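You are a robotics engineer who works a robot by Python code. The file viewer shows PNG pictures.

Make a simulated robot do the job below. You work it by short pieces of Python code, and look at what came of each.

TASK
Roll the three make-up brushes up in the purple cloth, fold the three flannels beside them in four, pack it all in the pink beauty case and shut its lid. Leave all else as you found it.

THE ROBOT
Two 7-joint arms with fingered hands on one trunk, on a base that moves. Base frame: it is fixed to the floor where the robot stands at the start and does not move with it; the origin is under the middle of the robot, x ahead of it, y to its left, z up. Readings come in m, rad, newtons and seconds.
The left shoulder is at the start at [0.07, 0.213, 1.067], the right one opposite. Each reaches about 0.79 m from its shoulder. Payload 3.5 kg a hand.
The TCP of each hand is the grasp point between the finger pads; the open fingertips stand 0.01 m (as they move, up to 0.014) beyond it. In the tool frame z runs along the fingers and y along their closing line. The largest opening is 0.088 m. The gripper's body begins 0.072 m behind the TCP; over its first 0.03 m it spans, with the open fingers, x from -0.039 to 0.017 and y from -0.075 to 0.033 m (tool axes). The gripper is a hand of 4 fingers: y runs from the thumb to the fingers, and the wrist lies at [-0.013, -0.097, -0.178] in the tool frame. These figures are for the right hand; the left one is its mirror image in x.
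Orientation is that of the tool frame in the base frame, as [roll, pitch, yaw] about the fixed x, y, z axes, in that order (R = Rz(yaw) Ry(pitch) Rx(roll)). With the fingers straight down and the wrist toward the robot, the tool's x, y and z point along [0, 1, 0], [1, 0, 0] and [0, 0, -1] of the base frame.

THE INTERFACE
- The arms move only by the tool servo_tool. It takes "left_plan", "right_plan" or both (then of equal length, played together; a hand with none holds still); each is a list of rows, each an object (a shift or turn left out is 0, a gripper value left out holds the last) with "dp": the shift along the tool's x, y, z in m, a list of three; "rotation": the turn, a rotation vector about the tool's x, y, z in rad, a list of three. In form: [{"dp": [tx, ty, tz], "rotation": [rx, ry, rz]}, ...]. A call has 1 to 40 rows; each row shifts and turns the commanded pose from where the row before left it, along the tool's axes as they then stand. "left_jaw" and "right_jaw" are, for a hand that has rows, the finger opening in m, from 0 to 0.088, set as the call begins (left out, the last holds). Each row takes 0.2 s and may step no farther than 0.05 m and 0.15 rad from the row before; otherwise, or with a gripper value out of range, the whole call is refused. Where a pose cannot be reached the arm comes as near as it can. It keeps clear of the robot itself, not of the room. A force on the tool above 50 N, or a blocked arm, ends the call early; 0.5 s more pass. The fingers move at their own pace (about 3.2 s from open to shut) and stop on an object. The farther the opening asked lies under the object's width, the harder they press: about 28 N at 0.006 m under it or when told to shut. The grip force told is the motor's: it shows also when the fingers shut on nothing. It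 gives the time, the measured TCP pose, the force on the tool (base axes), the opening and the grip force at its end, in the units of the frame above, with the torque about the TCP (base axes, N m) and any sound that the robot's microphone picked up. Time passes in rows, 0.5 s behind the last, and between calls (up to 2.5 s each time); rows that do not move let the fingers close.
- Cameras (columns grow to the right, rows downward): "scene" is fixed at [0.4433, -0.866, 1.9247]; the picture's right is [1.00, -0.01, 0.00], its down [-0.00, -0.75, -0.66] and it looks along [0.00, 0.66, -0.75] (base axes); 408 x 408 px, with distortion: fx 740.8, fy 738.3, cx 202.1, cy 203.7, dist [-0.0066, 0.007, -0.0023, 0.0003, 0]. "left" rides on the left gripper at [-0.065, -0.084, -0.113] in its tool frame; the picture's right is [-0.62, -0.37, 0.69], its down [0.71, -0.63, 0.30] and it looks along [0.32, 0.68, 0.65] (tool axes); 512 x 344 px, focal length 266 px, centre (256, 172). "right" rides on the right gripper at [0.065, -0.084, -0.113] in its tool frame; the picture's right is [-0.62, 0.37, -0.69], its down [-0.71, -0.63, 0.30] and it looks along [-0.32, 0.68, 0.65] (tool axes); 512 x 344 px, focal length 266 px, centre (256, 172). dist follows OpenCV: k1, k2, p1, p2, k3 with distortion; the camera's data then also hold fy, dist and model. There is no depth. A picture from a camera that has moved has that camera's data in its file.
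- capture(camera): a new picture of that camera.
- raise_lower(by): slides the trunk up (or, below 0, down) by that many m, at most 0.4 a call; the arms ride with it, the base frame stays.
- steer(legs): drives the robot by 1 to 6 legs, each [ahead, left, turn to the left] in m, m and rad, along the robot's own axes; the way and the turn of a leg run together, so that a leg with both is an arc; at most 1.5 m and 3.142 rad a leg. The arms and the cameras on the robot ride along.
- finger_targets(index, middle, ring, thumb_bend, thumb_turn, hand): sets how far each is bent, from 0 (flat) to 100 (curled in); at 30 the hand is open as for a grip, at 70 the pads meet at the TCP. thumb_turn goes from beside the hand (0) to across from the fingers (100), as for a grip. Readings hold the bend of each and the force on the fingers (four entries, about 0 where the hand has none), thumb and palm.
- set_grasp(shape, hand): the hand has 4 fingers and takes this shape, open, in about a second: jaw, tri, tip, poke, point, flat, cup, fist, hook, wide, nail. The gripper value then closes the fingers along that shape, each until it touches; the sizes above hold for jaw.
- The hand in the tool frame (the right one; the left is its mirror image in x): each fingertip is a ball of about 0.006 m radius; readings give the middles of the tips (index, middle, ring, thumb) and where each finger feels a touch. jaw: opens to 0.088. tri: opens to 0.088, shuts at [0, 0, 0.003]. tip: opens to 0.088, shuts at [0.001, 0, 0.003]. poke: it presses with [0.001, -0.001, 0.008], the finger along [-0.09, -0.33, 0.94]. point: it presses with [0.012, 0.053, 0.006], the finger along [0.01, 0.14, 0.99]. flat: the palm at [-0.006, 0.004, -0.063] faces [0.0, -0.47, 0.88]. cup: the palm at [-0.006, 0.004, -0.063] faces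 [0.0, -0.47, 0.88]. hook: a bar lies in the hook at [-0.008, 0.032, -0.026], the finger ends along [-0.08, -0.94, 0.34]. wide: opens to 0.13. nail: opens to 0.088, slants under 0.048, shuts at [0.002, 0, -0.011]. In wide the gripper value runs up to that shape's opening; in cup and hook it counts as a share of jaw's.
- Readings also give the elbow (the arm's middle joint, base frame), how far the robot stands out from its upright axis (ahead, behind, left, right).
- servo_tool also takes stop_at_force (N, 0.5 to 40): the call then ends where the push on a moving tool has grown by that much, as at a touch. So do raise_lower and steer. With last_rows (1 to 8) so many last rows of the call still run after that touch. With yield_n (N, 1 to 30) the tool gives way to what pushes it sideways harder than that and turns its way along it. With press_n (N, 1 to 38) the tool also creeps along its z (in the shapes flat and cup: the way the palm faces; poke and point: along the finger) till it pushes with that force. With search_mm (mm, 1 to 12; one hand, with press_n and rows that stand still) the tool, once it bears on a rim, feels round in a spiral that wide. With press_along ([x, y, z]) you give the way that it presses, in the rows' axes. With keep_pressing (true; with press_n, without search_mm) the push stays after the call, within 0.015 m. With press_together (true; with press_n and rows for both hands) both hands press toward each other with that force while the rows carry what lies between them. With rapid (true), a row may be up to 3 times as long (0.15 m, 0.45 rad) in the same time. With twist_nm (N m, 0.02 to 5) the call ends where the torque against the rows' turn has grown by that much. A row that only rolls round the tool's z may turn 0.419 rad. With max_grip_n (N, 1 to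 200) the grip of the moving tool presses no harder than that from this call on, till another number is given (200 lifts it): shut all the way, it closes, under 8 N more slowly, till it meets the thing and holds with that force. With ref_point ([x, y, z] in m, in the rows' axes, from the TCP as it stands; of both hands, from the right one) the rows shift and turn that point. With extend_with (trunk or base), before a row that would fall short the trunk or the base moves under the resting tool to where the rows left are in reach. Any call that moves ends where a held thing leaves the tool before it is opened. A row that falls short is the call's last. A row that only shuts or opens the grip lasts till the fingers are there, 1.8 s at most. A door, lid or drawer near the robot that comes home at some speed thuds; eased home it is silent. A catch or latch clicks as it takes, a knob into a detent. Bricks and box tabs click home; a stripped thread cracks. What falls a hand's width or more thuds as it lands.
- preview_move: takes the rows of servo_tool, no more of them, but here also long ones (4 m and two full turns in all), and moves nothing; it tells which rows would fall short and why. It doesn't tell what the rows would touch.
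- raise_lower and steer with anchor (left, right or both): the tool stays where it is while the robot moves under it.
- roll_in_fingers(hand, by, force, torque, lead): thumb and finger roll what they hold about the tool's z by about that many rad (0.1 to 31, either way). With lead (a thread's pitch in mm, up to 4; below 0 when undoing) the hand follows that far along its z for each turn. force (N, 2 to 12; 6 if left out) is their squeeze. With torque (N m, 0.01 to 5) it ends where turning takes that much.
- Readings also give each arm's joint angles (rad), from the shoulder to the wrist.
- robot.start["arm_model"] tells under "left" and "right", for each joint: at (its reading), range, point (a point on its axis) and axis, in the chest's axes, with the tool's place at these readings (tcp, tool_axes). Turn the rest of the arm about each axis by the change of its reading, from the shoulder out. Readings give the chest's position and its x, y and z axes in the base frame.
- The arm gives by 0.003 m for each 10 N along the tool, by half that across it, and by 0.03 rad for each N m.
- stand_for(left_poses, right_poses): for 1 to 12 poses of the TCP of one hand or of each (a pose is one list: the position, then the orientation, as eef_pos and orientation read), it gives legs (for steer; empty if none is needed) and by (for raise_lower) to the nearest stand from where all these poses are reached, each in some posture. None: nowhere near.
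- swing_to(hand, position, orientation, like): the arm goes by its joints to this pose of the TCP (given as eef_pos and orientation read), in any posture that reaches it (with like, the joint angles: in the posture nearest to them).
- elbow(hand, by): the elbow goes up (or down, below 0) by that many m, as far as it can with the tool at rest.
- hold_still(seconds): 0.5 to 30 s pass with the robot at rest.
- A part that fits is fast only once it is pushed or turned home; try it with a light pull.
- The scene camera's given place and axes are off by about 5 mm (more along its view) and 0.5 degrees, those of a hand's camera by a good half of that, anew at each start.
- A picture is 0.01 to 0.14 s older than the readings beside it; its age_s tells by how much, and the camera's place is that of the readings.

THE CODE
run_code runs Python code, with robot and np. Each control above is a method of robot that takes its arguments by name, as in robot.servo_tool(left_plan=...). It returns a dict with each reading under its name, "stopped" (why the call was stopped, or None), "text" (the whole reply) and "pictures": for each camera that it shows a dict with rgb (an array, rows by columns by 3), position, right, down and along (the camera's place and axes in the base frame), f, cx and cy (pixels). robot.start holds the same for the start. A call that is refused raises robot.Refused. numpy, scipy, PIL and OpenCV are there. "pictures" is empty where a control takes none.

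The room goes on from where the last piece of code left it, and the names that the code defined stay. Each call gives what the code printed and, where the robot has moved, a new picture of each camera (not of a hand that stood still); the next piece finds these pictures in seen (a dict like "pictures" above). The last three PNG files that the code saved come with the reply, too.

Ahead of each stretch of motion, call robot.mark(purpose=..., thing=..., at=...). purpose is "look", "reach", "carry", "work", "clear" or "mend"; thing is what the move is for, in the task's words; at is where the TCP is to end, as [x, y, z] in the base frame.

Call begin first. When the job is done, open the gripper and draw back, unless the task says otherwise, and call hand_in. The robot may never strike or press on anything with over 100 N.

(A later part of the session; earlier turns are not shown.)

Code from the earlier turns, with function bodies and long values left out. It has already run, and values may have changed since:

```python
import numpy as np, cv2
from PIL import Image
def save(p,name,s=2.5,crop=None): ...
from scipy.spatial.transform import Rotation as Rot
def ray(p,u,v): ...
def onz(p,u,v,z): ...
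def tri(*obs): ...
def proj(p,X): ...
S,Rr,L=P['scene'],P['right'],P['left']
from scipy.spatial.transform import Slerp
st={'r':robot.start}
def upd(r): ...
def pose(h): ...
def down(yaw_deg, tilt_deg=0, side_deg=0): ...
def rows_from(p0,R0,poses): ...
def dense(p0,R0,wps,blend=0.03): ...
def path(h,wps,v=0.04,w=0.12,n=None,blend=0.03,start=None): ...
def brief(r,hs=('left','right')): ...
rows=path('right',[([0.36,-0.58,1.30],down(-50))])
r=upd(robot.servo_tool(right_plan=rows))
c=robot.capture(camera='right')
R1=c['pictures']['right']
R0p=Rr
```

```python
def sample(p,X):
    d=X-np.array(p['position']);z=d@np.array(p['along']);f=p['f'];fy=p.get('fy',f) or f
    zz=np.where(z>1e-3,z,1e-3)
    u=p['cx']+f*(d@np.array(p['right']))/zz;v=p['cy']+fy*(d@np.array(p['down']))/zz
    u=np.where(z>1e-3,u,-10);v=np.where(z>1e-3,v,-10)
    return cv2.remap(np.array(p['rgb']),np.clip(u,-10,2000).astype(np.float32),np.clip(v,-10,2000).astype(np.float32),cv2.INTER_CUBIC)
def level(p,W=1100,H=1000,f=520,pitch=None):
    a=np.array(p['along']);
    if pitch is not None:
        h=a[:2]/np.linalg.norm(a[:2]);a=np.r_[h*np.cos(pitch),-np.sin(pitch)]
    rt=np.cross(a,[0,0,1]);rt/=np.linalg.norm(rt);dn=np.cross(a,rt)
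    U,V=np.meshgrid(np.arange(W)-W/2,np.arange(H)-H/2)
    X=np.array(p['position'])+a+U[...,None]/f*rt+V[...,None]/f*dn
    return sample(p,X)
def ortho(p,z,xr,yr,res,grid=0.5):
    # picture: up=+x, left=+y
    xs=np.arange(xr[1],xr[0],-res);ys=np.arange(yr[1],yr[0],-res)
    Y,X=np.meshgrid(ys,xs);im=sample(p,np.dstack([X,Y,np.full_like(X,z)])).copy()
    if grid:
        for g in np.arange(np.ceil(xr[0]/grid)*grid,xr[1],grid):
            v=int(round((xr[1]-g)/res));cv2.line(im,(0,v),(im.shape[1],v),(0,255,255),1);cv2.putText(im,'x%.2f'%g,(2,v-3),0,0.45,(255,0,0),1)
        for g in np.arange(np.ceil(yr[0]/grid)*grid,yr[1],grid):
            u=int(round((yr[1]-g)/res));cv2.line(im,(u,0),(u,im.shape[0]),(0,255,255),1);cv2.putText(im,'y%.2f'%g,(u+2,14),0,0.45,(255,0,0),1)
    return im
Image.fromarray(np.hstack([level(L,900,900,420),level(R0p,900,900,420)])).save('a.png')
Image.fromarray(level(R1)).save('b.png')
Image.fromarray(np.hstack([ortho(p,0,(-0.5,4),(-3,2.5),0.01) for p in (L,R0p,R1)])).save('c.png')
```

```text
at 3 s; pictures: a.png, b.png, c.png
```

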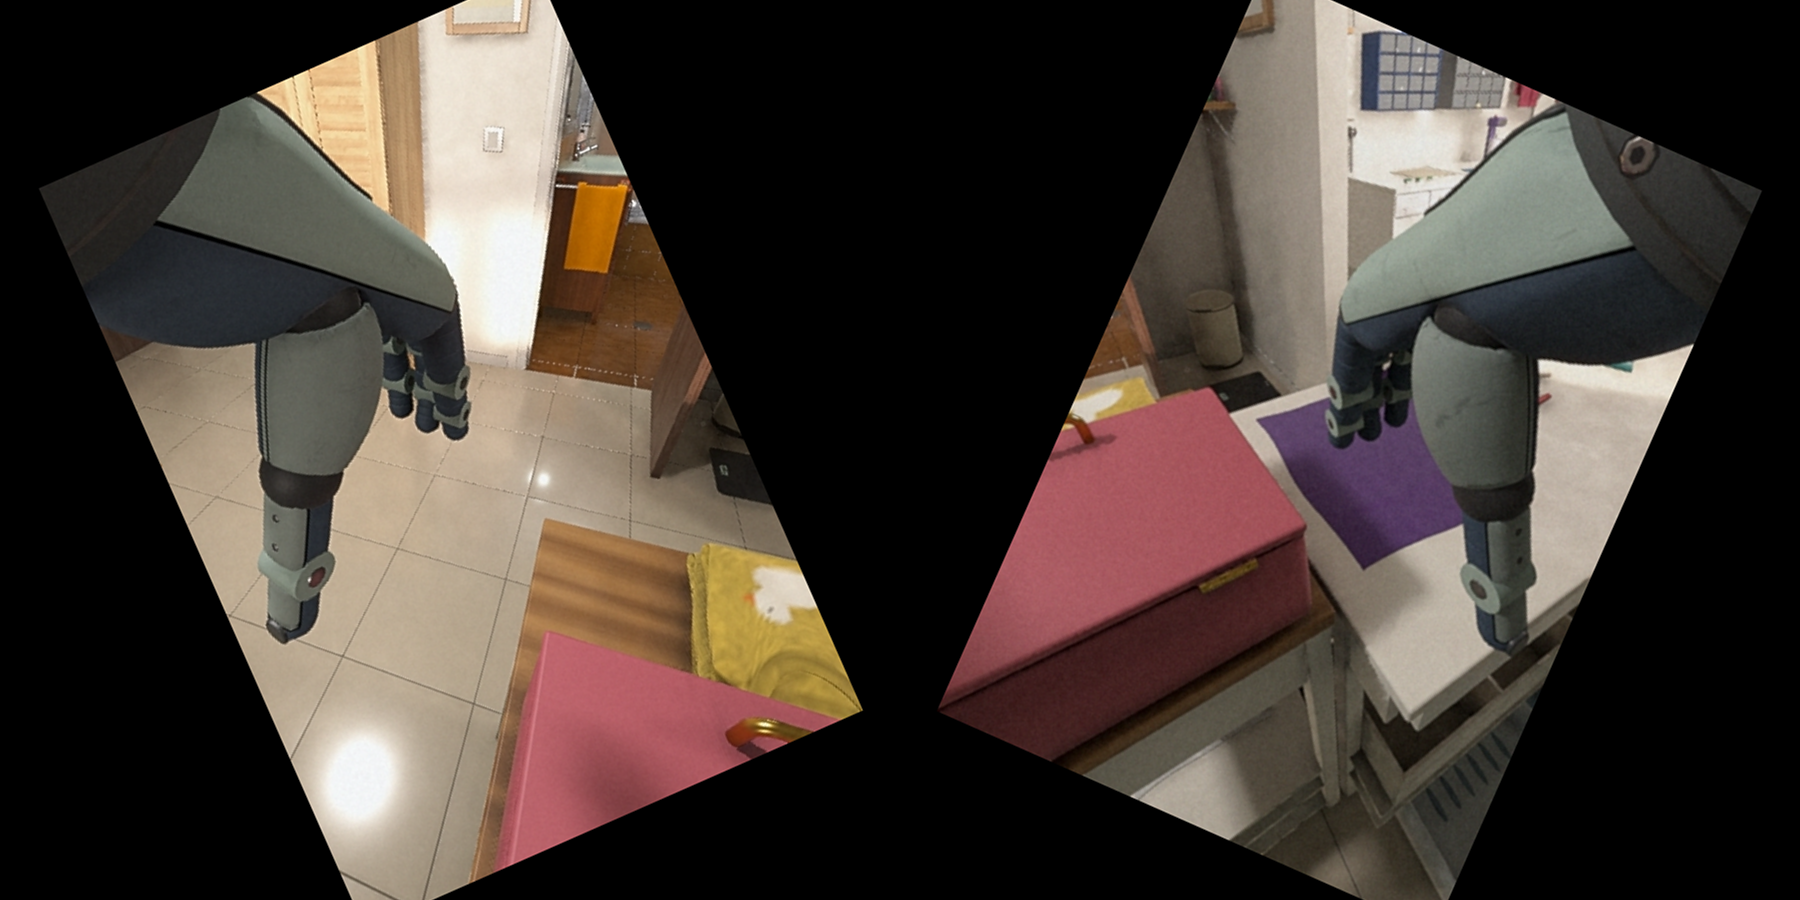

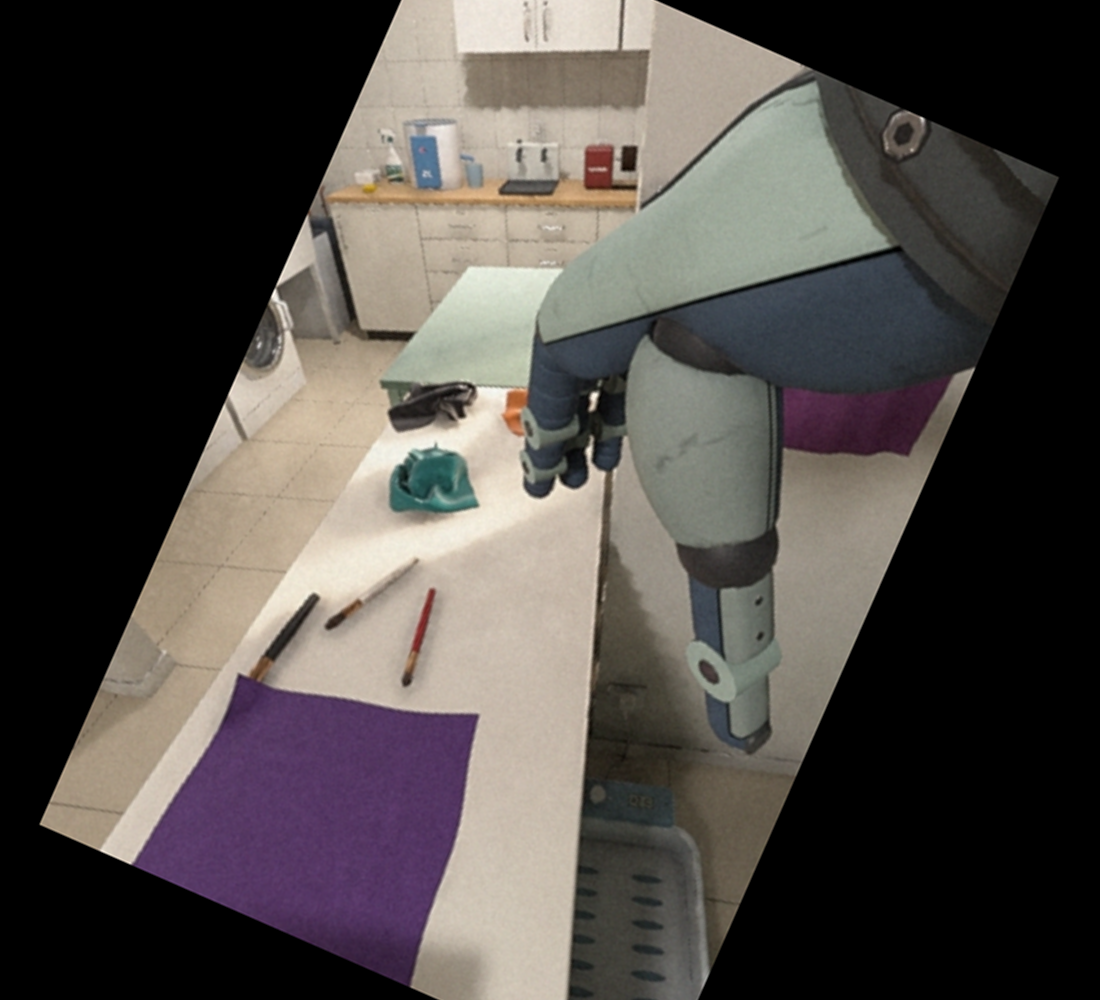

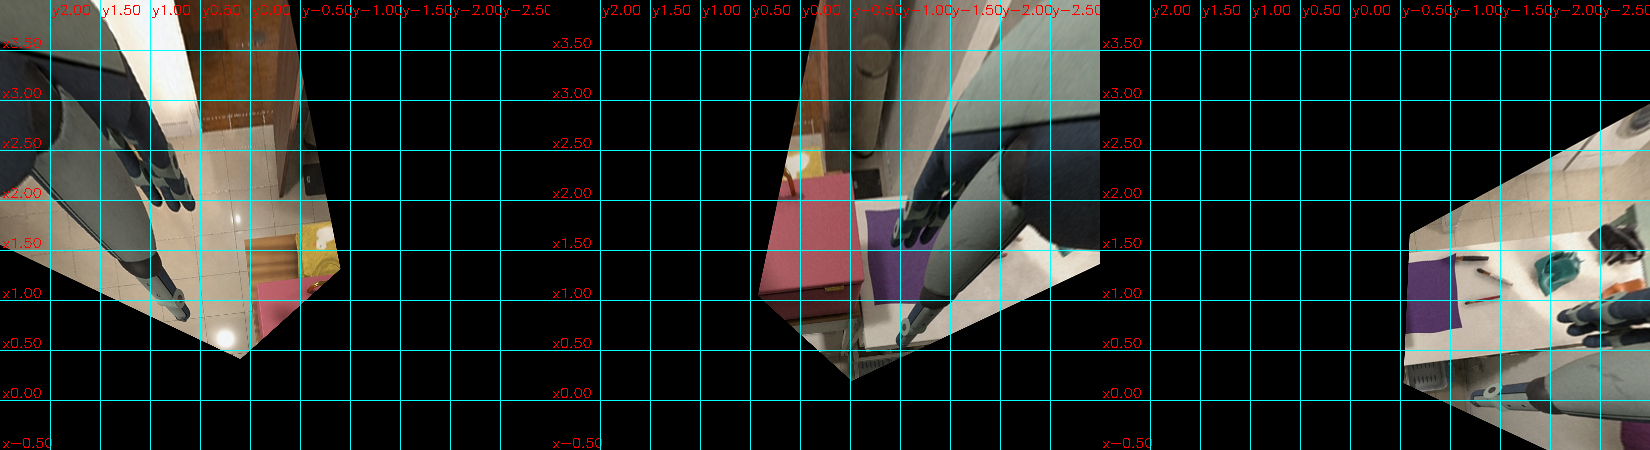

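```python
ims=[ortho(p,0,(-0.5,3),(-2.2,1.6),0.004).astype(int) for p in (S,L,R1)]
m=ims[0].copy()
for im in ims[1:]:
    k=(m.sum(2)<5); m[k]=im[k]
Image.fromarray(m.astype(np.uint8)).save('a.png')
Image.fromarray(ortho(R1,0.827,(0.25,1.1),(-1.7,-0.4),0.001,0.1)).save('b.png')
for z in (0.2,0.3): print('base front',onz(S,325/2.5,1000/2.5,z))
print('wall end',onz(R1,205/2.5,66/2.5,0),onz(R1,258/2.5,77/2.5,0),onz(R1,268/2.5,58/2.5,0))
print('door',onz(L,808/2.5,157/2.5,0),'scale',onz(L,805/2.5,57/2.5,0),onz(L,870/2.5,68/2.5,0), onz(R0p,677/2.5,295/2.5,0), onz(R0p,695/2.5,245/2.5,0))
print('stool',onz(S,762/2.5,170/2.5,0),onz(S,910/2.5,132/2.5,0))
print('washer',onz(R1,560/2.5,45/2.5,0),onz(R1,655/2.5,83/2.5,0))
```

```text
base front [ 0.2669 -0.0114  0.2   ]
base front [ 0.2771 -0.061   0.3   ]
wall end [ 1.6617 -0.9287  0.    ] [ 1.68 -1.04  0.  ] [ 1.7476 -1.0704  0.    ]
door [ 2.0209 -0.2944  0.    ] scale [ 2.3246 -0.5175  0.    ] [ 2.0574 -0.557   0.    ] [ 2.0474 -0.8247  0.    ] [ 2.3231 -0.7756  0.    ]
stool [ 0.88    1.5648 -0.    ] [1.1389 1.6647 0.    ]
washer [ 2.3025 -2.1601  0.    ] [ 2.3731 -2.7332  0.    ]
at 3 s; pictures: a.png, b.png
```

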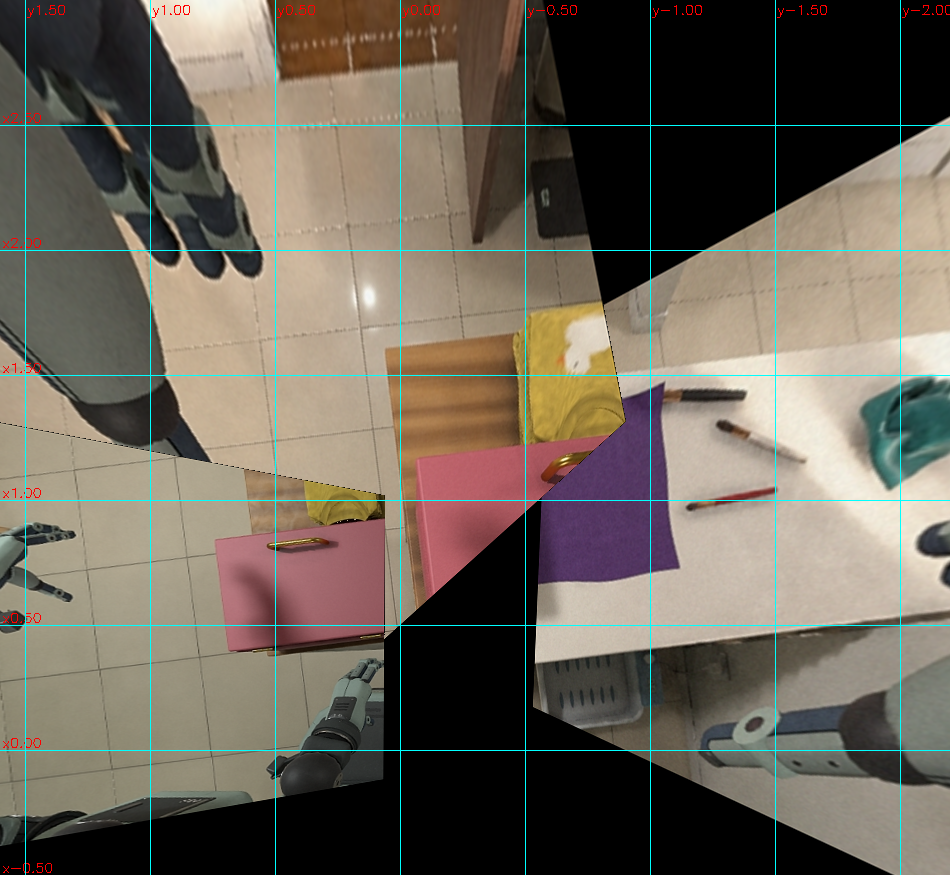

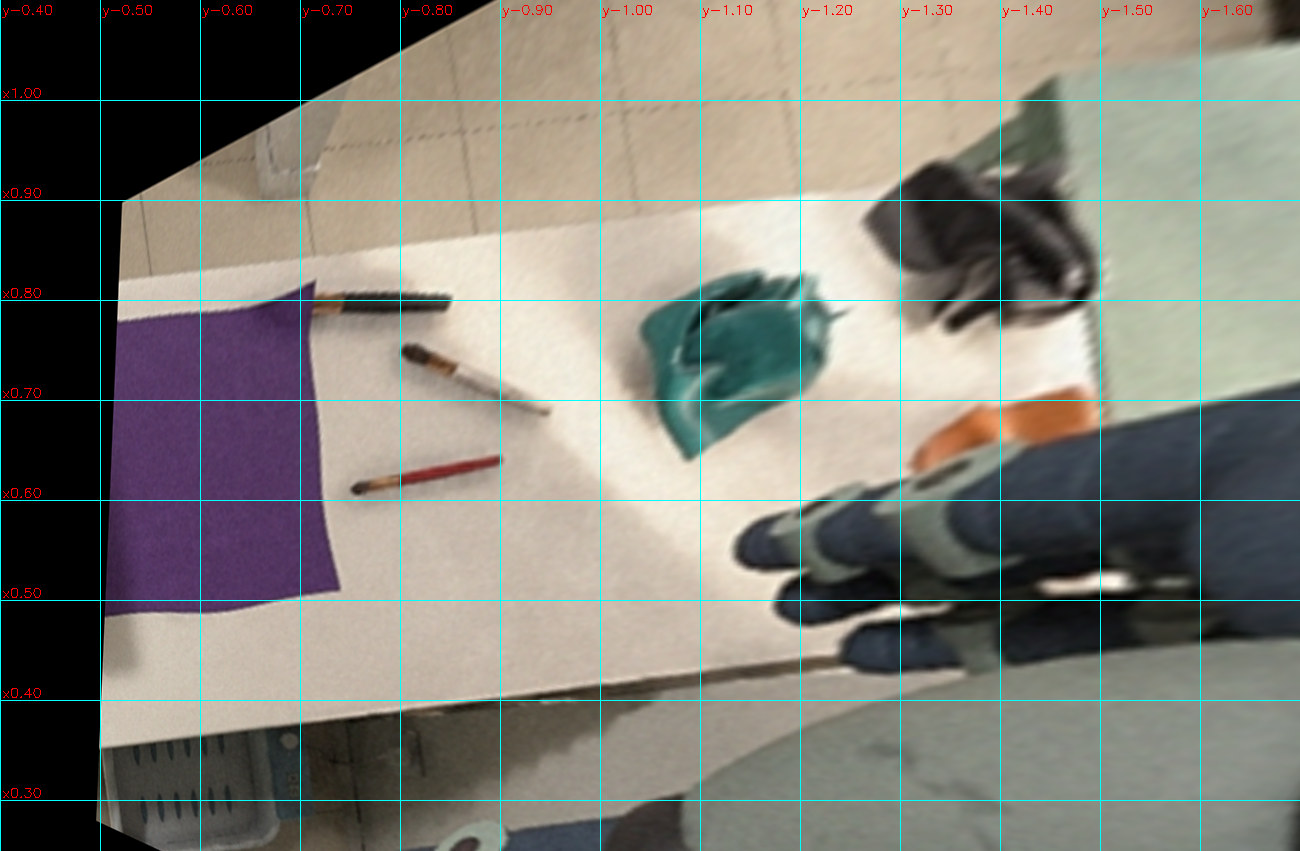

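```python
def leg(a,b):
    dx,dy=b[0]-a[0],b[1]-a[1];c,s=np.cos(a[2]),np.sin(a[2])
    u=np.array([c*dx+s*dy,-s*dx+c*dy]);th=(b[2]-a[2]+np.pi)%(2*np.pi)-np.pi
    if abs(th)<1e-6: return [float(u[0]),float(u[1]),0.0]
    V=np.array([[np.sin(th),-(1-np.cos(th))],[1-np.cos(th),np.sin(th)]])/th
    w=np.linalg.solve(V,u);return [float(w[0]),float(w[1]),float(th)]
def base(): return np.array(st['r']['robot x, y, heading'],float)
def legs(pts):
    out=[];a=base()
    for b in pts: out.append(leg(a,b));a=b
    return out
d=np.radians
lg=legs([(0.08,0.45,0),(0.85,0.53,d(-45)),(1.33,0.05,d(-140))]);print(lg)
robot.mark(purpose='reach',thing='make-up brushes and purple cloth',at=[0.9,-0.31,1.165])
r=upd(robot.steer(legs=lg));brief(r)
def cap(n): return robot.capture(camera=n)['pictures'][n]
L2,R2=cap('left'),cap('right')
Image.fromarray(np.hstack([level(L2,900,900,420),level(R2,900,900,420)])).save('a.png')
```

```text
[[0.08152444322500338, 0.4488593125916655, -0.0009999999999998899], [0.6985898491698624, 0.3782230488254992, -0.7853981633974483], [0.515679270907654, 0.5627651721667264, -1.658062789394613]]
t 14.2 stopped: None base [1.3406, 0.0485, -2.46] trunk [-0.63, 0.21]
  left [0.907, -0.3104, 1.1647] [3.141, 0.0, -0.893] F [-0.1, -0.1, -0.4] gap 0.0875 grip 0.0 ff [0.1, 0.0, 0.1, 0.0, 0.0, 0.0] q [2.688, -0.166, 0.688, 1.086, 0.848, -0.829, -0.215]
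  right [0.697, 0.2715, 1.3009] [3.14, 0.002, -1.766] F [-0.1, 0.0, -0.2] gap 0.0877 grip 0.1 ff [0.0, 0.0, 0.1, 0.0, 0.0, 0.0] q [2.953, 0.316, -1.105, 0.731, -0.834, -1.332, 0.635]
at 14 s; pictures: scene, right, left, a.png
```

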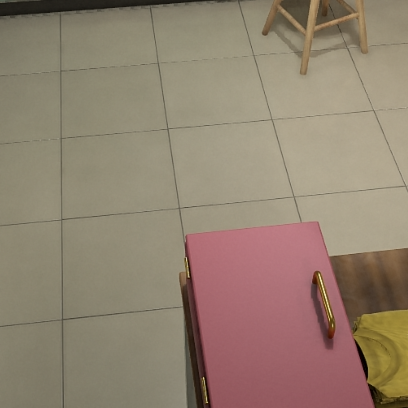

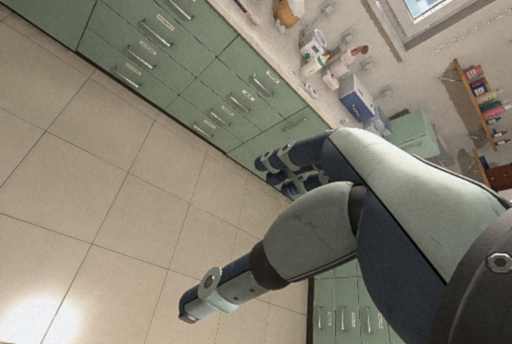

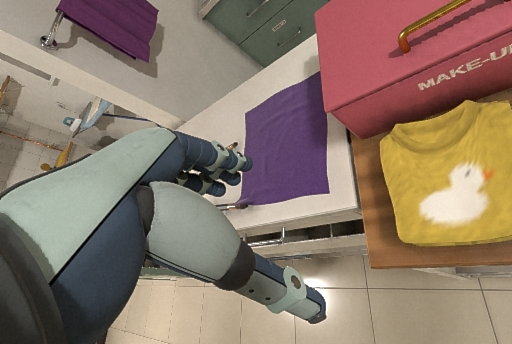

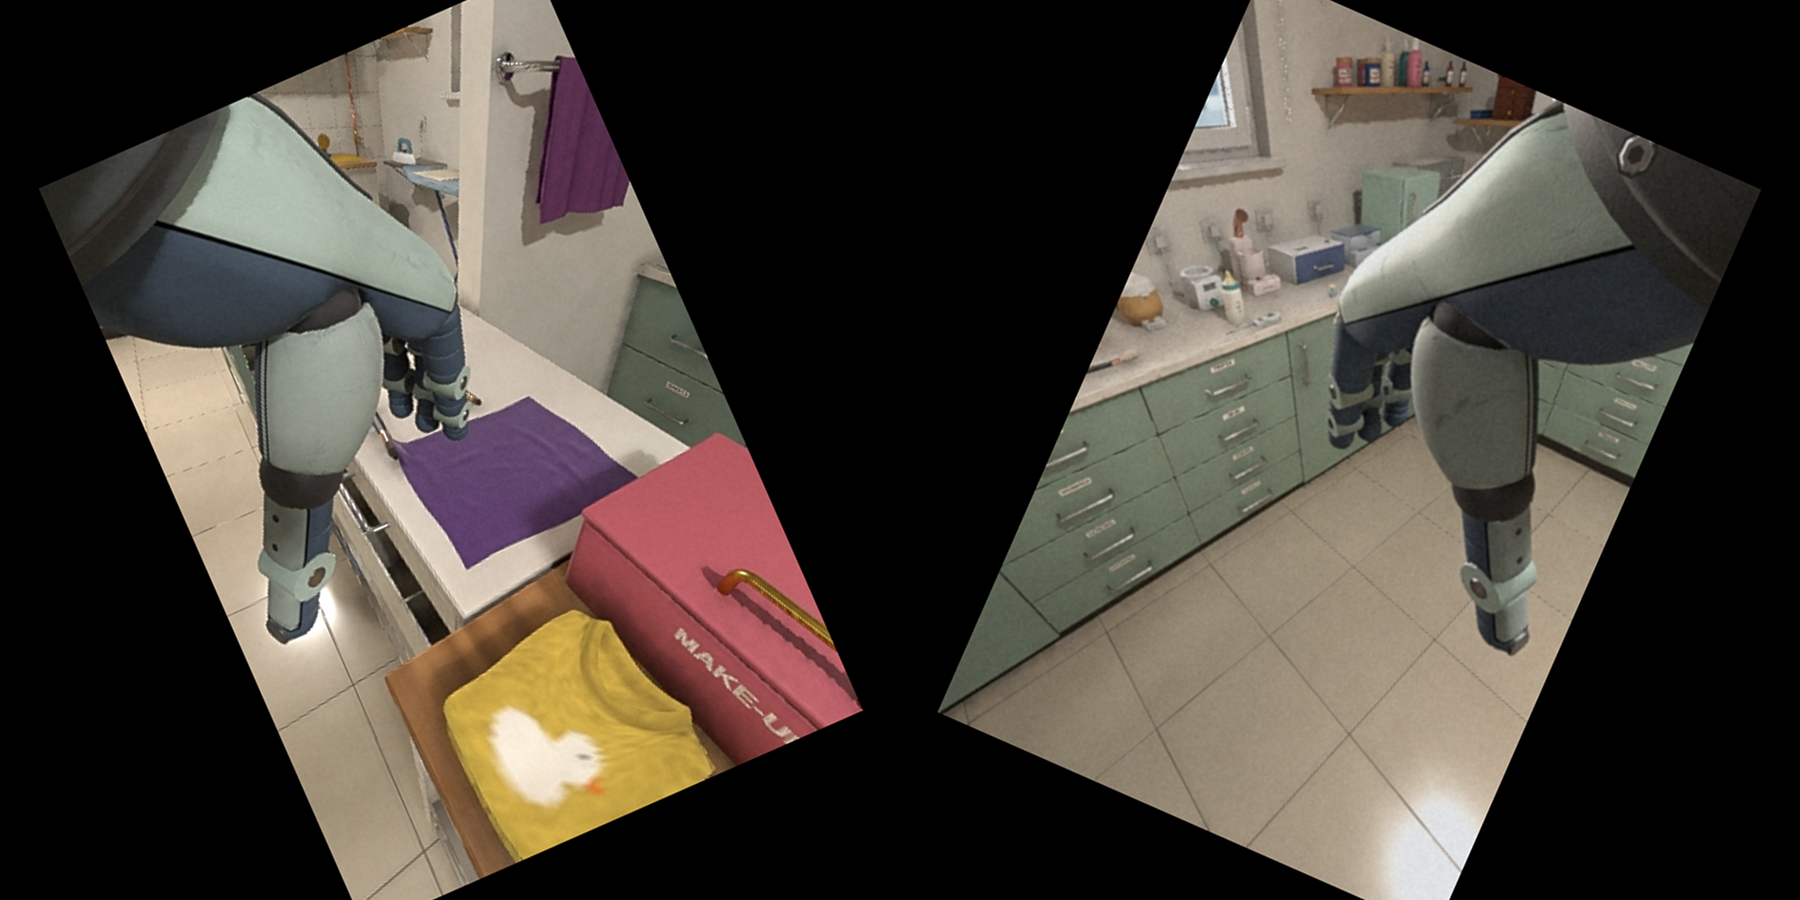

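```python
save(L2,'a.png',3)
print('handle foot',onz(L2,404,50,0.96),'lid corner front',onz(L2,328,112,0.96),'lid back',onz(L2,315,14,0.96))
print('old: ',onz(R0p,490/2.5,48/2.5,0.96),onz(R0p,640/2.5,187/2.5,0.96),onz(R0p,500/2.5,414/2.5,0.96))
for n,(u,v) in dict(c1=(329,193),c2=(246,112),c3=(239,206),tcorner=(360,207),edge=(240,229)).items(): print(n,onz(L2,u,v,0.827))
print('old',onz(R0p,626/2.5,275/2.5,0.827),onz(R1,353/2.5,457/2.5,0.827),onz(R1,279/2.5,156/2.5,0.835))
print('wood corner',onz(L2,371,269,0.85),onz(L2,511,264,0.85))
Image.fromarray(ortho(L2,0.827,(0.25,1.2),(-1.4,0),0.001,0.1)).save('b.png')
```

```text
handle foot [ 0.6434 -0.281   0.96  ] lid corner front [ 0.6979 -0.3926  0.96  ] lid back [ 0.4701 -0.4233  0.96  ]
old:  [ 0.6397 -0.283   0.96  ] [ 0.6795 -0.3992  0.96  ] [ 0.4601 -0.4256  0.96  ]
c1 [ 0.7846 -0.4655  0.827 ]
c2 [ 0.4978 -0.7488  0.827 ]
c3 [ 0.7905 -0.7267  0.827 ]
tcorner [ 0.8169 -0.4047  0.827 ]
edge [ 0.8503 -0.7119  0.827 ]
old [ 0.7842 -0.4611  0.827 ] [ 0.5094 -0.7395  0.827 ] [ 0.8116 -0.7127  0.835 ]
wood corner [ 0.9192 -0.3803  0.85  ] [ 0.901  -0.2229  0.85  ]
at 14 s; pictures: a.png, b.png
```

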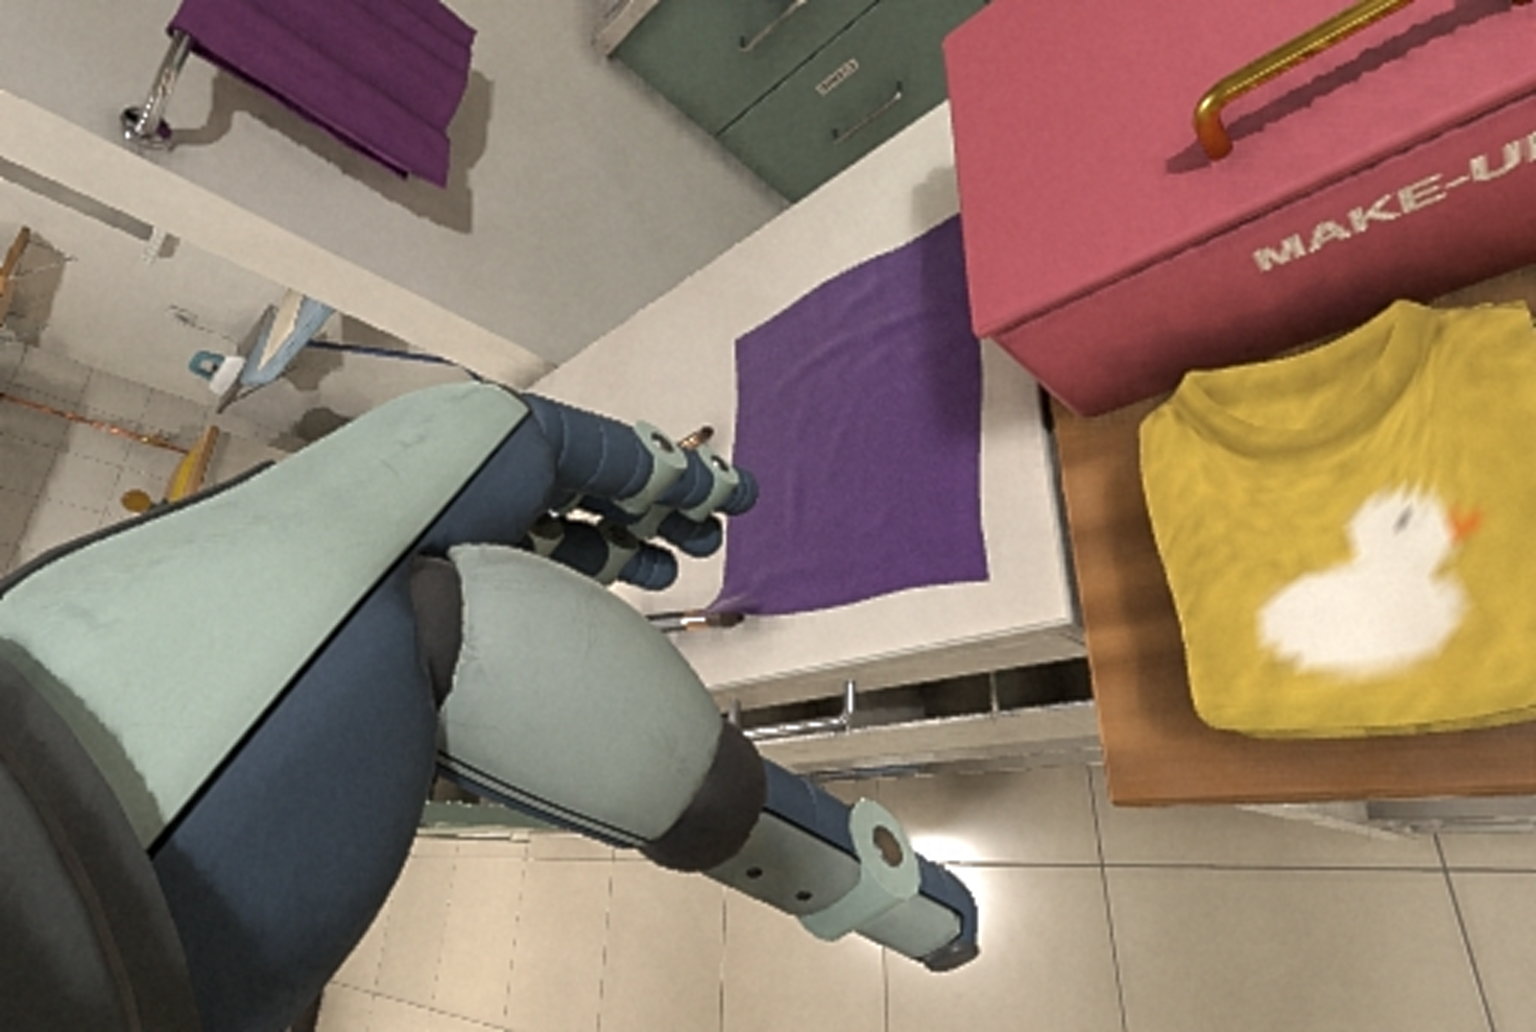

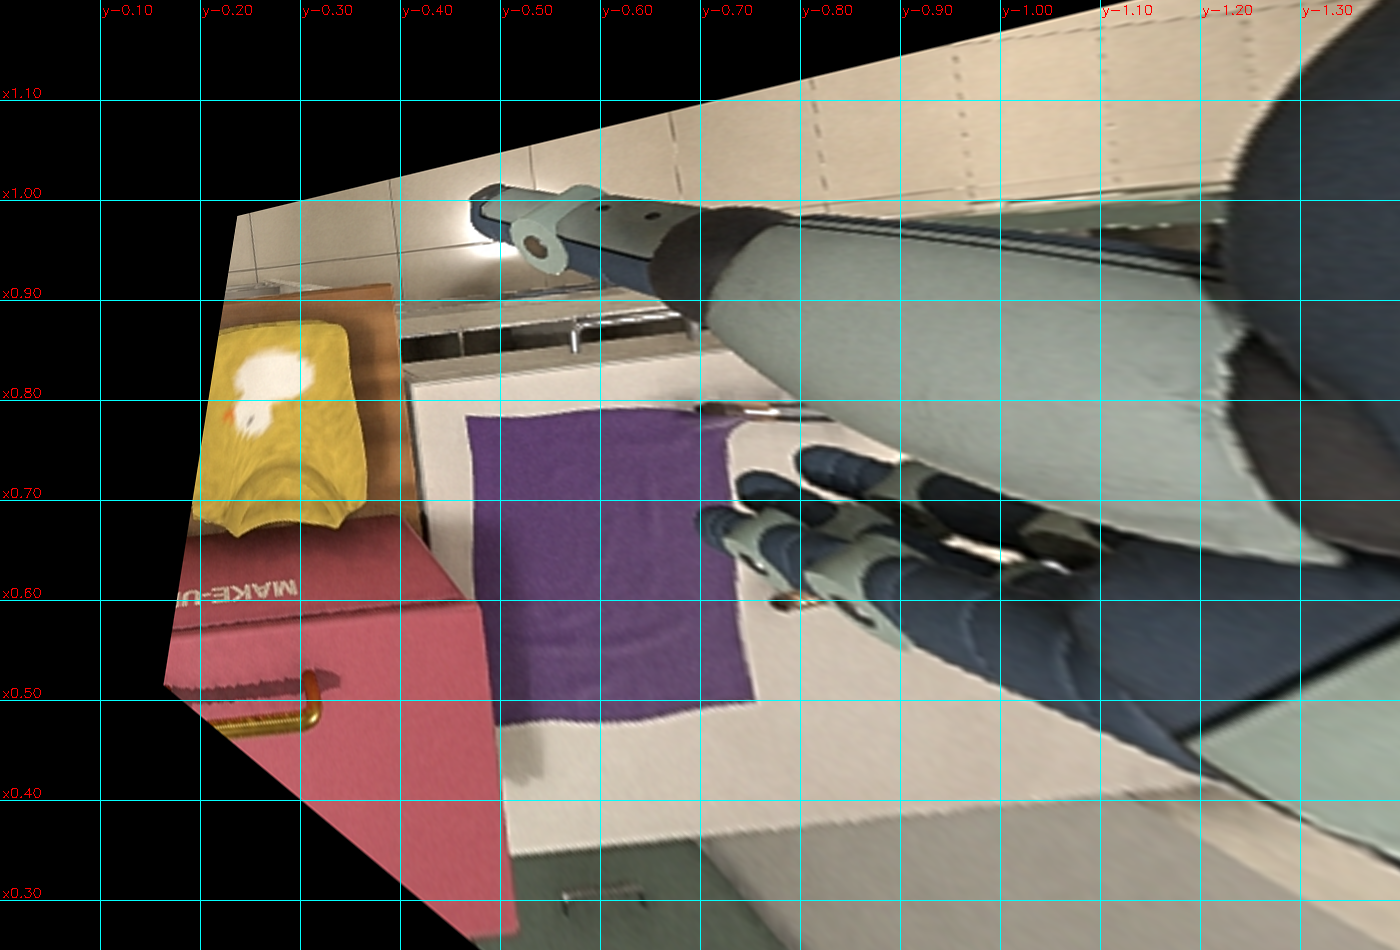

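```python
TH=d(187.2);O=np.array([0.817,-0.405,0.]);RW=Rot.from_euler('z',TH);ZT=0.827
def W(u,v,z=0.0): return O+RW.apply([u,v,0])+np.array([0,0,ZT+z])
def toW(X): 
    q=RW.inv().apply(np.array(X,float)-O); q[...,2]-=ZT; return q
def dn(yaw=0,tilt=0,side=0): return down(np.degrees(TH)+yaw,tilt,side)
def stand(u,v): p=W(u,v); return (p[0],p[1],TH-2*np.pi)
lg=legs([stand(-0.47,0.08),stand(-0.41,0.27),stand(-0.37,0.31)]);print(lg)
robot.mark(purpose='reach',thing='make-up brushes',at=W(0.19,0.315,0.338).tolist())
r=upd(robot.steer(legs=lg));brief(r)
print(toW(np.r_[base()[:2],0]),np.degrees(base()[2]))
def orthoW(p,ur,vr,res=0.001,z=0.0,grid=0.05):
    us=np.arange(ur[1],ur[0],-res);vs=np.arange(vr[1],vr[0],-res)
    V,U=np.meshgrid(vs,us);X=O+RW.apply(np.c_[U.ravel(),V.ravel(),np.zeros(U.size)])+[0,0,ZT+z]
    im=sample(p,X.reshape(U.shape+(3,))).copy()
    if grid:
        ov=im.copy()
        for g in np.arange(np.ceil(ur[0]/grid)*grid,ur[1],grid):
            k=int(round((ur[1]-g)/res));cv2.line(ov,(0,k),(im.shape[1],k),(0,255,255),1)
        for g in np.arange(np.ceil(vr[0]/grid)*grid,vr[1],grid):
            k=int(round((vr[1]-g)/res));cv2.line(ov,(k,0),(k,im.shape[0]),(0,255,255),1)
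        im=cv2.addWeighted(im,0.7,ov,0.3,0)
        for g in np.arange(np.ceil(ur[0]/grid)*grid,ur[1],grid):
            k=int(round((ur[1]-g)/res));cv2.putText(im,'u%.2f'%g,(2,k-3),0,0.45,(255,0,0),1)
        for g in np.arange(np.ceil(vr[0]/grid)*grid,vr[1],grid):
            k=int(round((vr[1]-g)/res));cv2.putText(im,'%.2f'%g,(k+2,14),0,0.45,(255,0,0),1)
    return im
def out(name,*ims):
    H=max(i.shape[0] for i in ims)
    Image.fromarray(np.hstack([np.pad(i,((0,H-i.shape[0]),(0,4),(0,0))) for i in ims])).save(name)
L3=cap('left');save(L3,'a.png',3)
out('b.png',orthoW(L3,(-0.1,0.55),(-0.1,1.1)))
```

```text
[[0.23261646307451253, 0.42272919669918985, -0.5559289474462017], [0.06000000000000002, 0.19000000000000003, 0.0], [0.03999999999999992, 0.04000000000000001, 0.0]]
t 19.4 stopped: None base [1.2181, -0.6701, -3.018] trunk [-0.63, 0.21]
  left [0.6601, -0.7492, 1.1648] [3.141, 0.001, -1.449] F [-0.1, 0.3, 0.1] gap 0.0875 grip 0.1 ff [0.0, 0.1, 0.0, 0.1, 0.0, 0.0] q [2.69, -0.168, 0.689, 1.087, 0.848, -0.831, -0.215]
  right [0.788, -0.1441, 1.3013] [3.14, 0.002, -2.321] F [0.2, 0.1, -0.4] gap 0.0877 grip 0.1 ff [0.0, 0.1, 0.0, 0.0, 0.0, 0.0] q [2.955, 0.316, -1.105, 0.73, -0.834, -1.332, 0.634]
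[-0.3647  0.3133 -0.827 ] -172.91866257048244
at 19 s; pictures: scene, right, left, a.png, b.png
```

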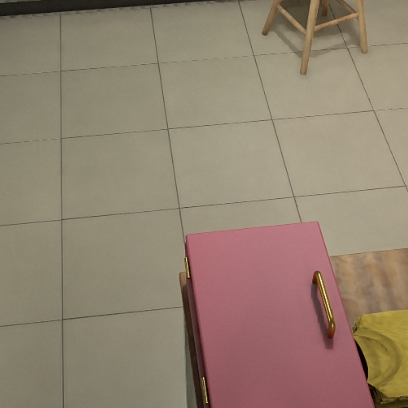

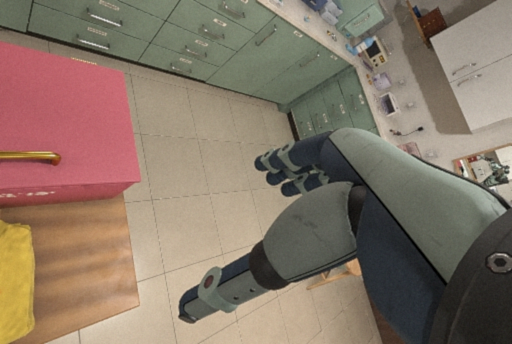

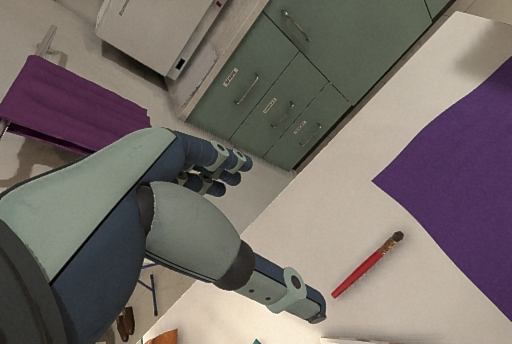

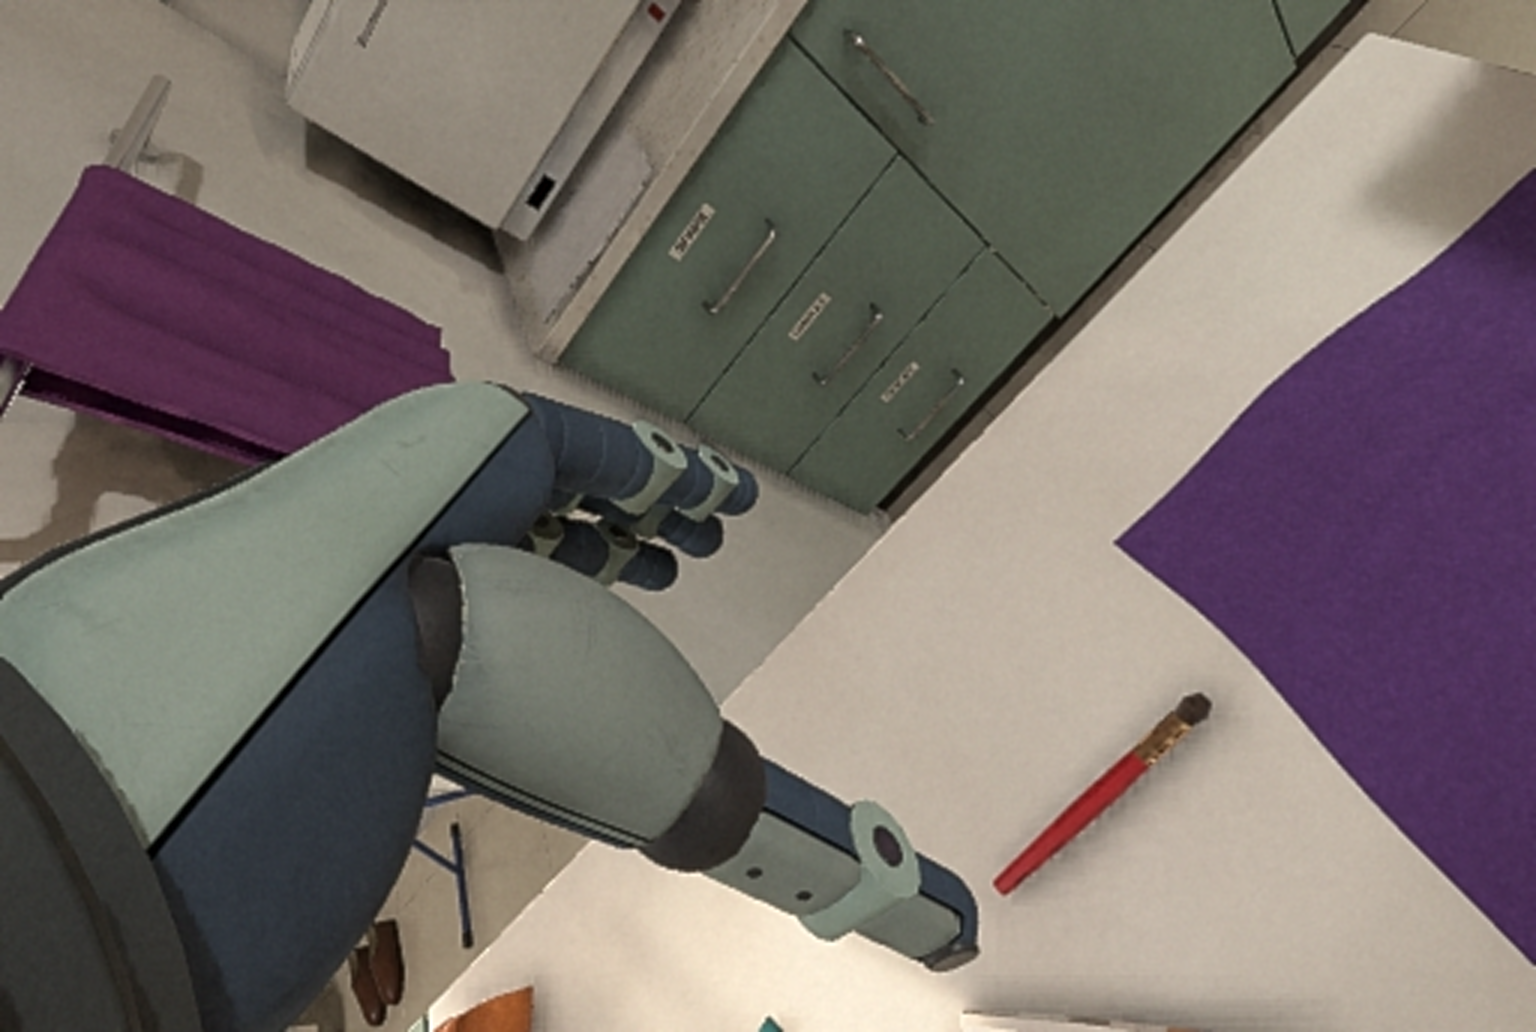

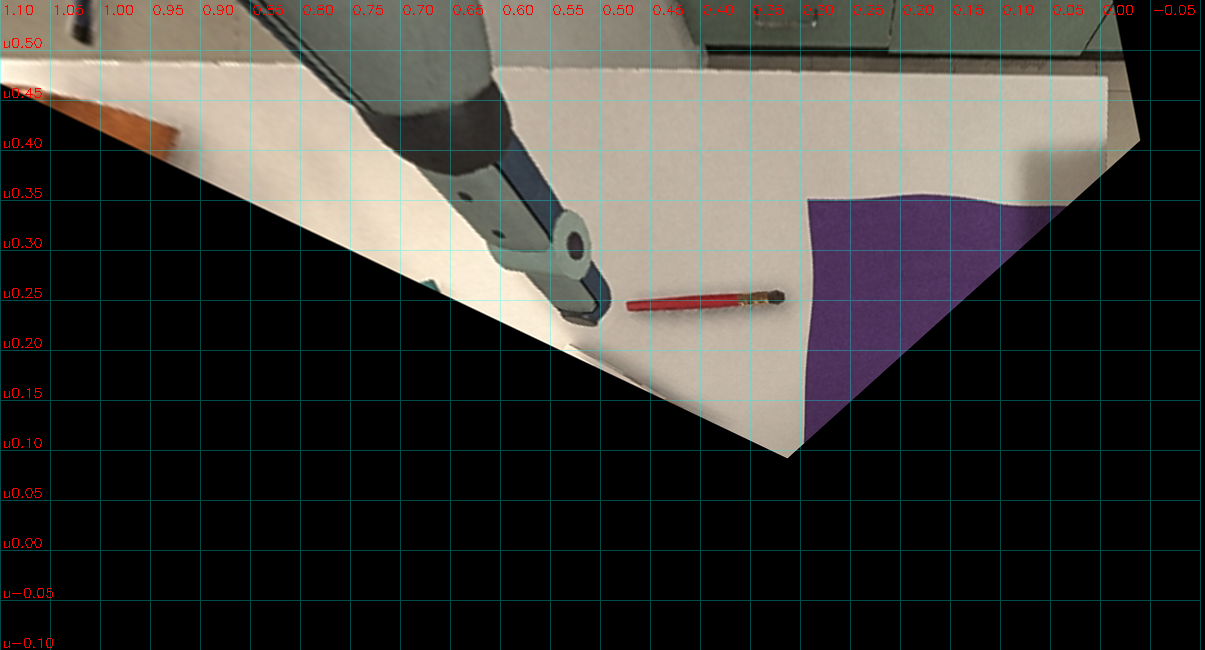

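```python
def pv(h,wps):
    rows=rows_from(*pose(h),wps)
    t=robot.preview_move(**{h+'_plan':rows})['text']
    return t
print(pv('left',[(W(0.06,0.37,0.12),dn(-6)),(W(0.07,0.37,0.01),dn(-6)),(W(0.1,0.17,0.05),dn(0)),(W(0.1,0.22,0.02),dn(0,30)),(W(0.12,0.22,0.02),dn(0,-50)),(W(0.33,0.22,0.02),dn(0,0)),(W(0.33,0.22,0.02),dn(0,-50))]))
print(pv('right',[(W(0.0,0.05,0.3),dn(10)),(W(0.0,0.10,0.2),dn(20)),(W(0.06,0.1,0.01),dn(0)),(W(0.1,0.17,0.02),dn(0,30)),(W(0.12,0.17,0.02),dn(0,-50)),(W(0.33,0.17,0.02),dn(0,0)),(W(0.33,0.17,0.02),dn(0,-50))]))
```

```text
left hand would fall short: row 3, 4, 5, 6, 7 (row 3: the arm would meet the robot's body; short by 0.01 m and 0.0 rad; no clear posture reaches the last pose from here; it does with the base 0.3 m ahead and 0.0 to the left; with extend_with the robot looks for a place from which the rows are in reach)
left fingertips at the last pose, as now bent (base frame): [[0.488, -0.664, 0.809], [0.49, -0.677, 0.808], [0.49, -0.692, 0.81], [0.551, -0.661, 0.886]]
right hand would fall short: row 1, 2, 3, 4, 5, 6, 7 (row 1: the arm would meet the robot's body; short by 0.11 m and 0.332 rad; no clear posture reaches the last pose from here; it does with the base 0.2 m ahead and 0.0 to the left; with extend_with the robot looks for a place from which the rows are in reach)
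right fingertips at the last pose, as now bent (base frame): [[0.482, -0.622, 0.808], [0.48, -0.609, 0.807], [0.476, -0.595, 0.809], [0.544, -0.61, 0.885]]
at 19 s; pictures: scene
```

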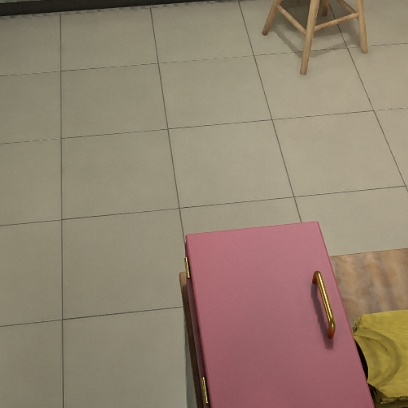

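```python
from scipy.optimize import least_squares
AM=robot.start['arm_model']
def rodr(a,t):
    K=np.array([[0,-a[2],a[1]],[a[2],0,-a[0]],[-a[1],a[0],0]]);return np.eye(3)+np.sin(t)*K+(1-np.cos(t))*K@K
MD={h:dict(at=np.array(m['at']),pt=np.array(m['point']),ax=np.array([np.array(a)/np.linalg.norm(a) for a in m['axis']]),tcp=np.array(m['tcp']),T=Rot.from_matrix(np.array(m['tool_axes']).T).as_matrix(),rg=np.array(m['range'])) for h,m in AM.items()}
def fk(h,q,full=False):
    m=MD[h];R=np.eye(3);t=np.zeros(3);pts=[];axs=[]
    for i in range(7):
        pts.append(R@m['pt'][i]+t);axs.append(R@m['ax'][i])
        Ri=rodr(m['ax'][i],q[i]-m['at'][i]);t=t+R@(m['pt'][i]-Ri@m['pt'][i]);R=R@Ri
    p=R@m['tcp']+t;T=R@m['T']
    return (p,T,np.array(pts),np.array(axs)) if full else (p,T)
def chest():
    r=st['r'];return np.array(r['chest position'],float),np.array(r['chest axes'],float).T
for h in ('left','right'):
    c,A=chest();p,T=fk(h,st['r'][h+'_joint angles']);print(c+A@p,pose(h)[0],(Rot.from_matrix(A@T).inv()*pose(h)[1]).magnitude())
def ik(h,p,T,q0,it=80):
    m=MD[h];q=np.array(q0,float)
    for k in range(it):
        pp,TT,pts,axs=fk(h,q,True)
        e=np.r_[p-pp,0.3*Rot.from_matrix(T@TT.T).as_rotvec()]
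        if np.linalg.norm(e)<2e-4: break
        J=np.vstack([np.cross(axs,pp-pts).T,0.3*axs.T])
        act=np.ones(7)
        for _ in range(3):
            Ja=J*act;dq=Ja.T@np.linalg.solve(Ja@Ja.T+1e-4*np.eye(6),e)
            bad=((q+dq<m['rg'][:,0]+0.02)&(dq<0)&(q<m['rg'][:,0]+0.021))|((q+dq>m['rg'][:,1]-0.02)&(dq>0)&(q>m['rg'][:,1]-0.021))
            if not bad.any(): break
            act[bad]=0
        s=np.abs(dq).max()
        if s>0.3:dq*=0.3/s
        q=np.clip(q+dq,m['rg'][:,0]+0.02,m['rg'][:,1]-0.02)
    return q,np.linalg.norm(e)
rng=np.random.default_rng(0)
def sols(h,P,R,dz=0,db=(0,0),n=25):
    c,A=chest();c=c+[0,0,dz]+RW.apply([db[0],db[1],0])
    p=A.T@(np.array(P)-c);T=A.T@R.as_matrix();o=[]
    for k in range(n):
        m=MD[h];q0=rng.uniform(m['rg'][:,0],m['rg'][:,1])*[0.8,0.6,0.7,1,0.5,0.5,0.4]
        q,e=ik(h,p,T,q0,50)
        if e<1e-3:
            mg=np.minimum(q-m['rg'][:,0],m['rg'][:,1]-q);mg[3]=min(mg[3]+0.1,9)
            o.append((mg.min(),q,fk(h,q,True)[2][3]))
    o.sort(key=lambda x:-x[0]);return o
for dz in (0,0.1,0.2):
  print('dz',dz)
  for (u,v,yaw,t) in [(0.07,0.37,0,0),(0.1,0.17,0,0),(0.1,0.17,-25,0),(0.1,0.24,0,30),(0.12,0.24,0,-50),(0.25,0.40,0,0),(0.33,0.24,0,0),(0.33,0.24,0,-30)]:
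    o=sols('left',W(u,v,0.015),dn(yaw,t),dz)
    print((u,v,yaw,t),len(o),(round(o[0][0],2),o[0][1].round(2),o[0][2].round(2)) if o else None)
```

```text
[ 0.6633 -0.75    1.1662] [ 0.6601 -0.7492  1.1648] 0.0023131786755529117
[ 0.7916 -0.1454  1.3034] [ 0.788  -0.1441  1.3013] 0.004325325195597403
dz 0
(0.07, 0.37, 0, 0) 18 (np.float64(0.4), array([2.21, 0.13, 0.96, 2.22, 1.06, 0.36, 0.42]), array([0.31, 0.23, 0.16]))
(0.1, 0.17, 0, 0) 17 (np.float64(0.04), array([ 1.04, -0.26,  1.73,  1.44, -1.1 ,  1.96, -2.8 ]), array([ 0.31,  0.11, -0.14]))
(0.1, 0.17, -25, 0) 22 (np.float64(0.26), array([ 1.81, -0.14,  1.38,  1.54,  1.15,  0.38, -0.33]), array([0.35, 0.14, 0.06]))
(0.1, 0.24, 0, 30) 12 (np.float64(0.18), array([ 1.18,  0.15,  1.48,  1.98,  0.  ,  1.83, -1.48]), array([ 0.34,  0.23, -0.11]))
(0.12, 0.24, 0, -50) 0 None
(0.25, 0.4, 0, 0) 22 (np.float64(0.6), array([ 2.01,  0.2 ,  0.86,  1.47,  0.8 ,  0.13, -0.28]), array([0.34, 0.25, 0.11]))
(0.33, 0.24, 0, 0) 0 None
(0.33, 0.24, 0, -30) 0 None
dz 0.1
(0.07, 0.37, 0, 0) 18 (np.float64(0.39), array([1.88, 0.09, 0.87, 2.08, 1.07, 0.64, 0.38]), array([0.36, 0.22, 0.07]))
(0.1, 0.17, 0, 0) 18 (np.float64(0.22), array([ 0.73, -0.18,  1.86,  1.43, -0.49,  1.63, -2.35]), array([ 0.26,  0.13, -0.21]))
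(0.1, 0.17, -25, 0) 20 (np.float64(0.31), array([ 1.29, -0.09,  1.6 ,  1.41,  1.14,  0.81, -0.75]), array([ 0.35,  0.16, -0.08]))
(0.1, 0.24, 0, 30) 5 (np.float64(0.31), array([ 1.23,  0.06,  1.1 ,  1.78, -0.18,  1.7 , -1.29]), array([ 0.34,  0.21, -0.11]))
(0.12, 0.24, 0, -50) 0 None
(0.25, 0.4, 0, 0) 19 (np.float64(0.56), array([ 1.54,  0.32,  1.29,  1.32,  0.9 ,  0.49, -0.65]), array([ 0.36,  0.28, -0.02]))
(0.33, 0.24, 0, 0) 0 None
(0.33, 0.24, 0, -30) 0 None
dz 0.2
(0.07, 0.37, 0, 0) 22 (np.float64(0.55), array([ 0.55,  0.5 ,  2.01,  1.87,  0.57,  1.35, -1.4 ]), array([ 0.22,  0.33, -0.22]))
(0.1, 0.17, 0, 0) 20 (np.float64(0.25), array([ 0.68, -0.15,  1.82,  1.21, -0.04,  1.37, -1.86]), array([ 0.25,  0.14, -0.22]))
(0.1, 0.17, -25, 0) 24 (np.float64(0.33), array([ 1.07, -0.07,  1.5 ,  1.24,  0.71,  0.87, -1.15]), array([ 0.32,  0.16, -0.14]))
(0.1, 0.24, 0, 30) 18 (np.float64(0.34), array([ 1.12, -0.06,  0.91,  1.47, -0.09,  1.55, -1.  ]), array([ 0.32,  0.17, -0.14]))
(0.12, 0.24, 0, -50) 0 None
(0.25, 0.4, 0, 0) 20 (np.float64(0.64), array([ 1.35,  0.24,  1.18,  1.1 ,  0.64,  0.49, -0.78]), array([ 0.35,  0.26, -0.08]))
(0.33, 0.24, 0, 0) 0 None
(0.33, 0.24, 0, -30) 0 None
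at 19 s; pictures: none, as the robot has not moved
```

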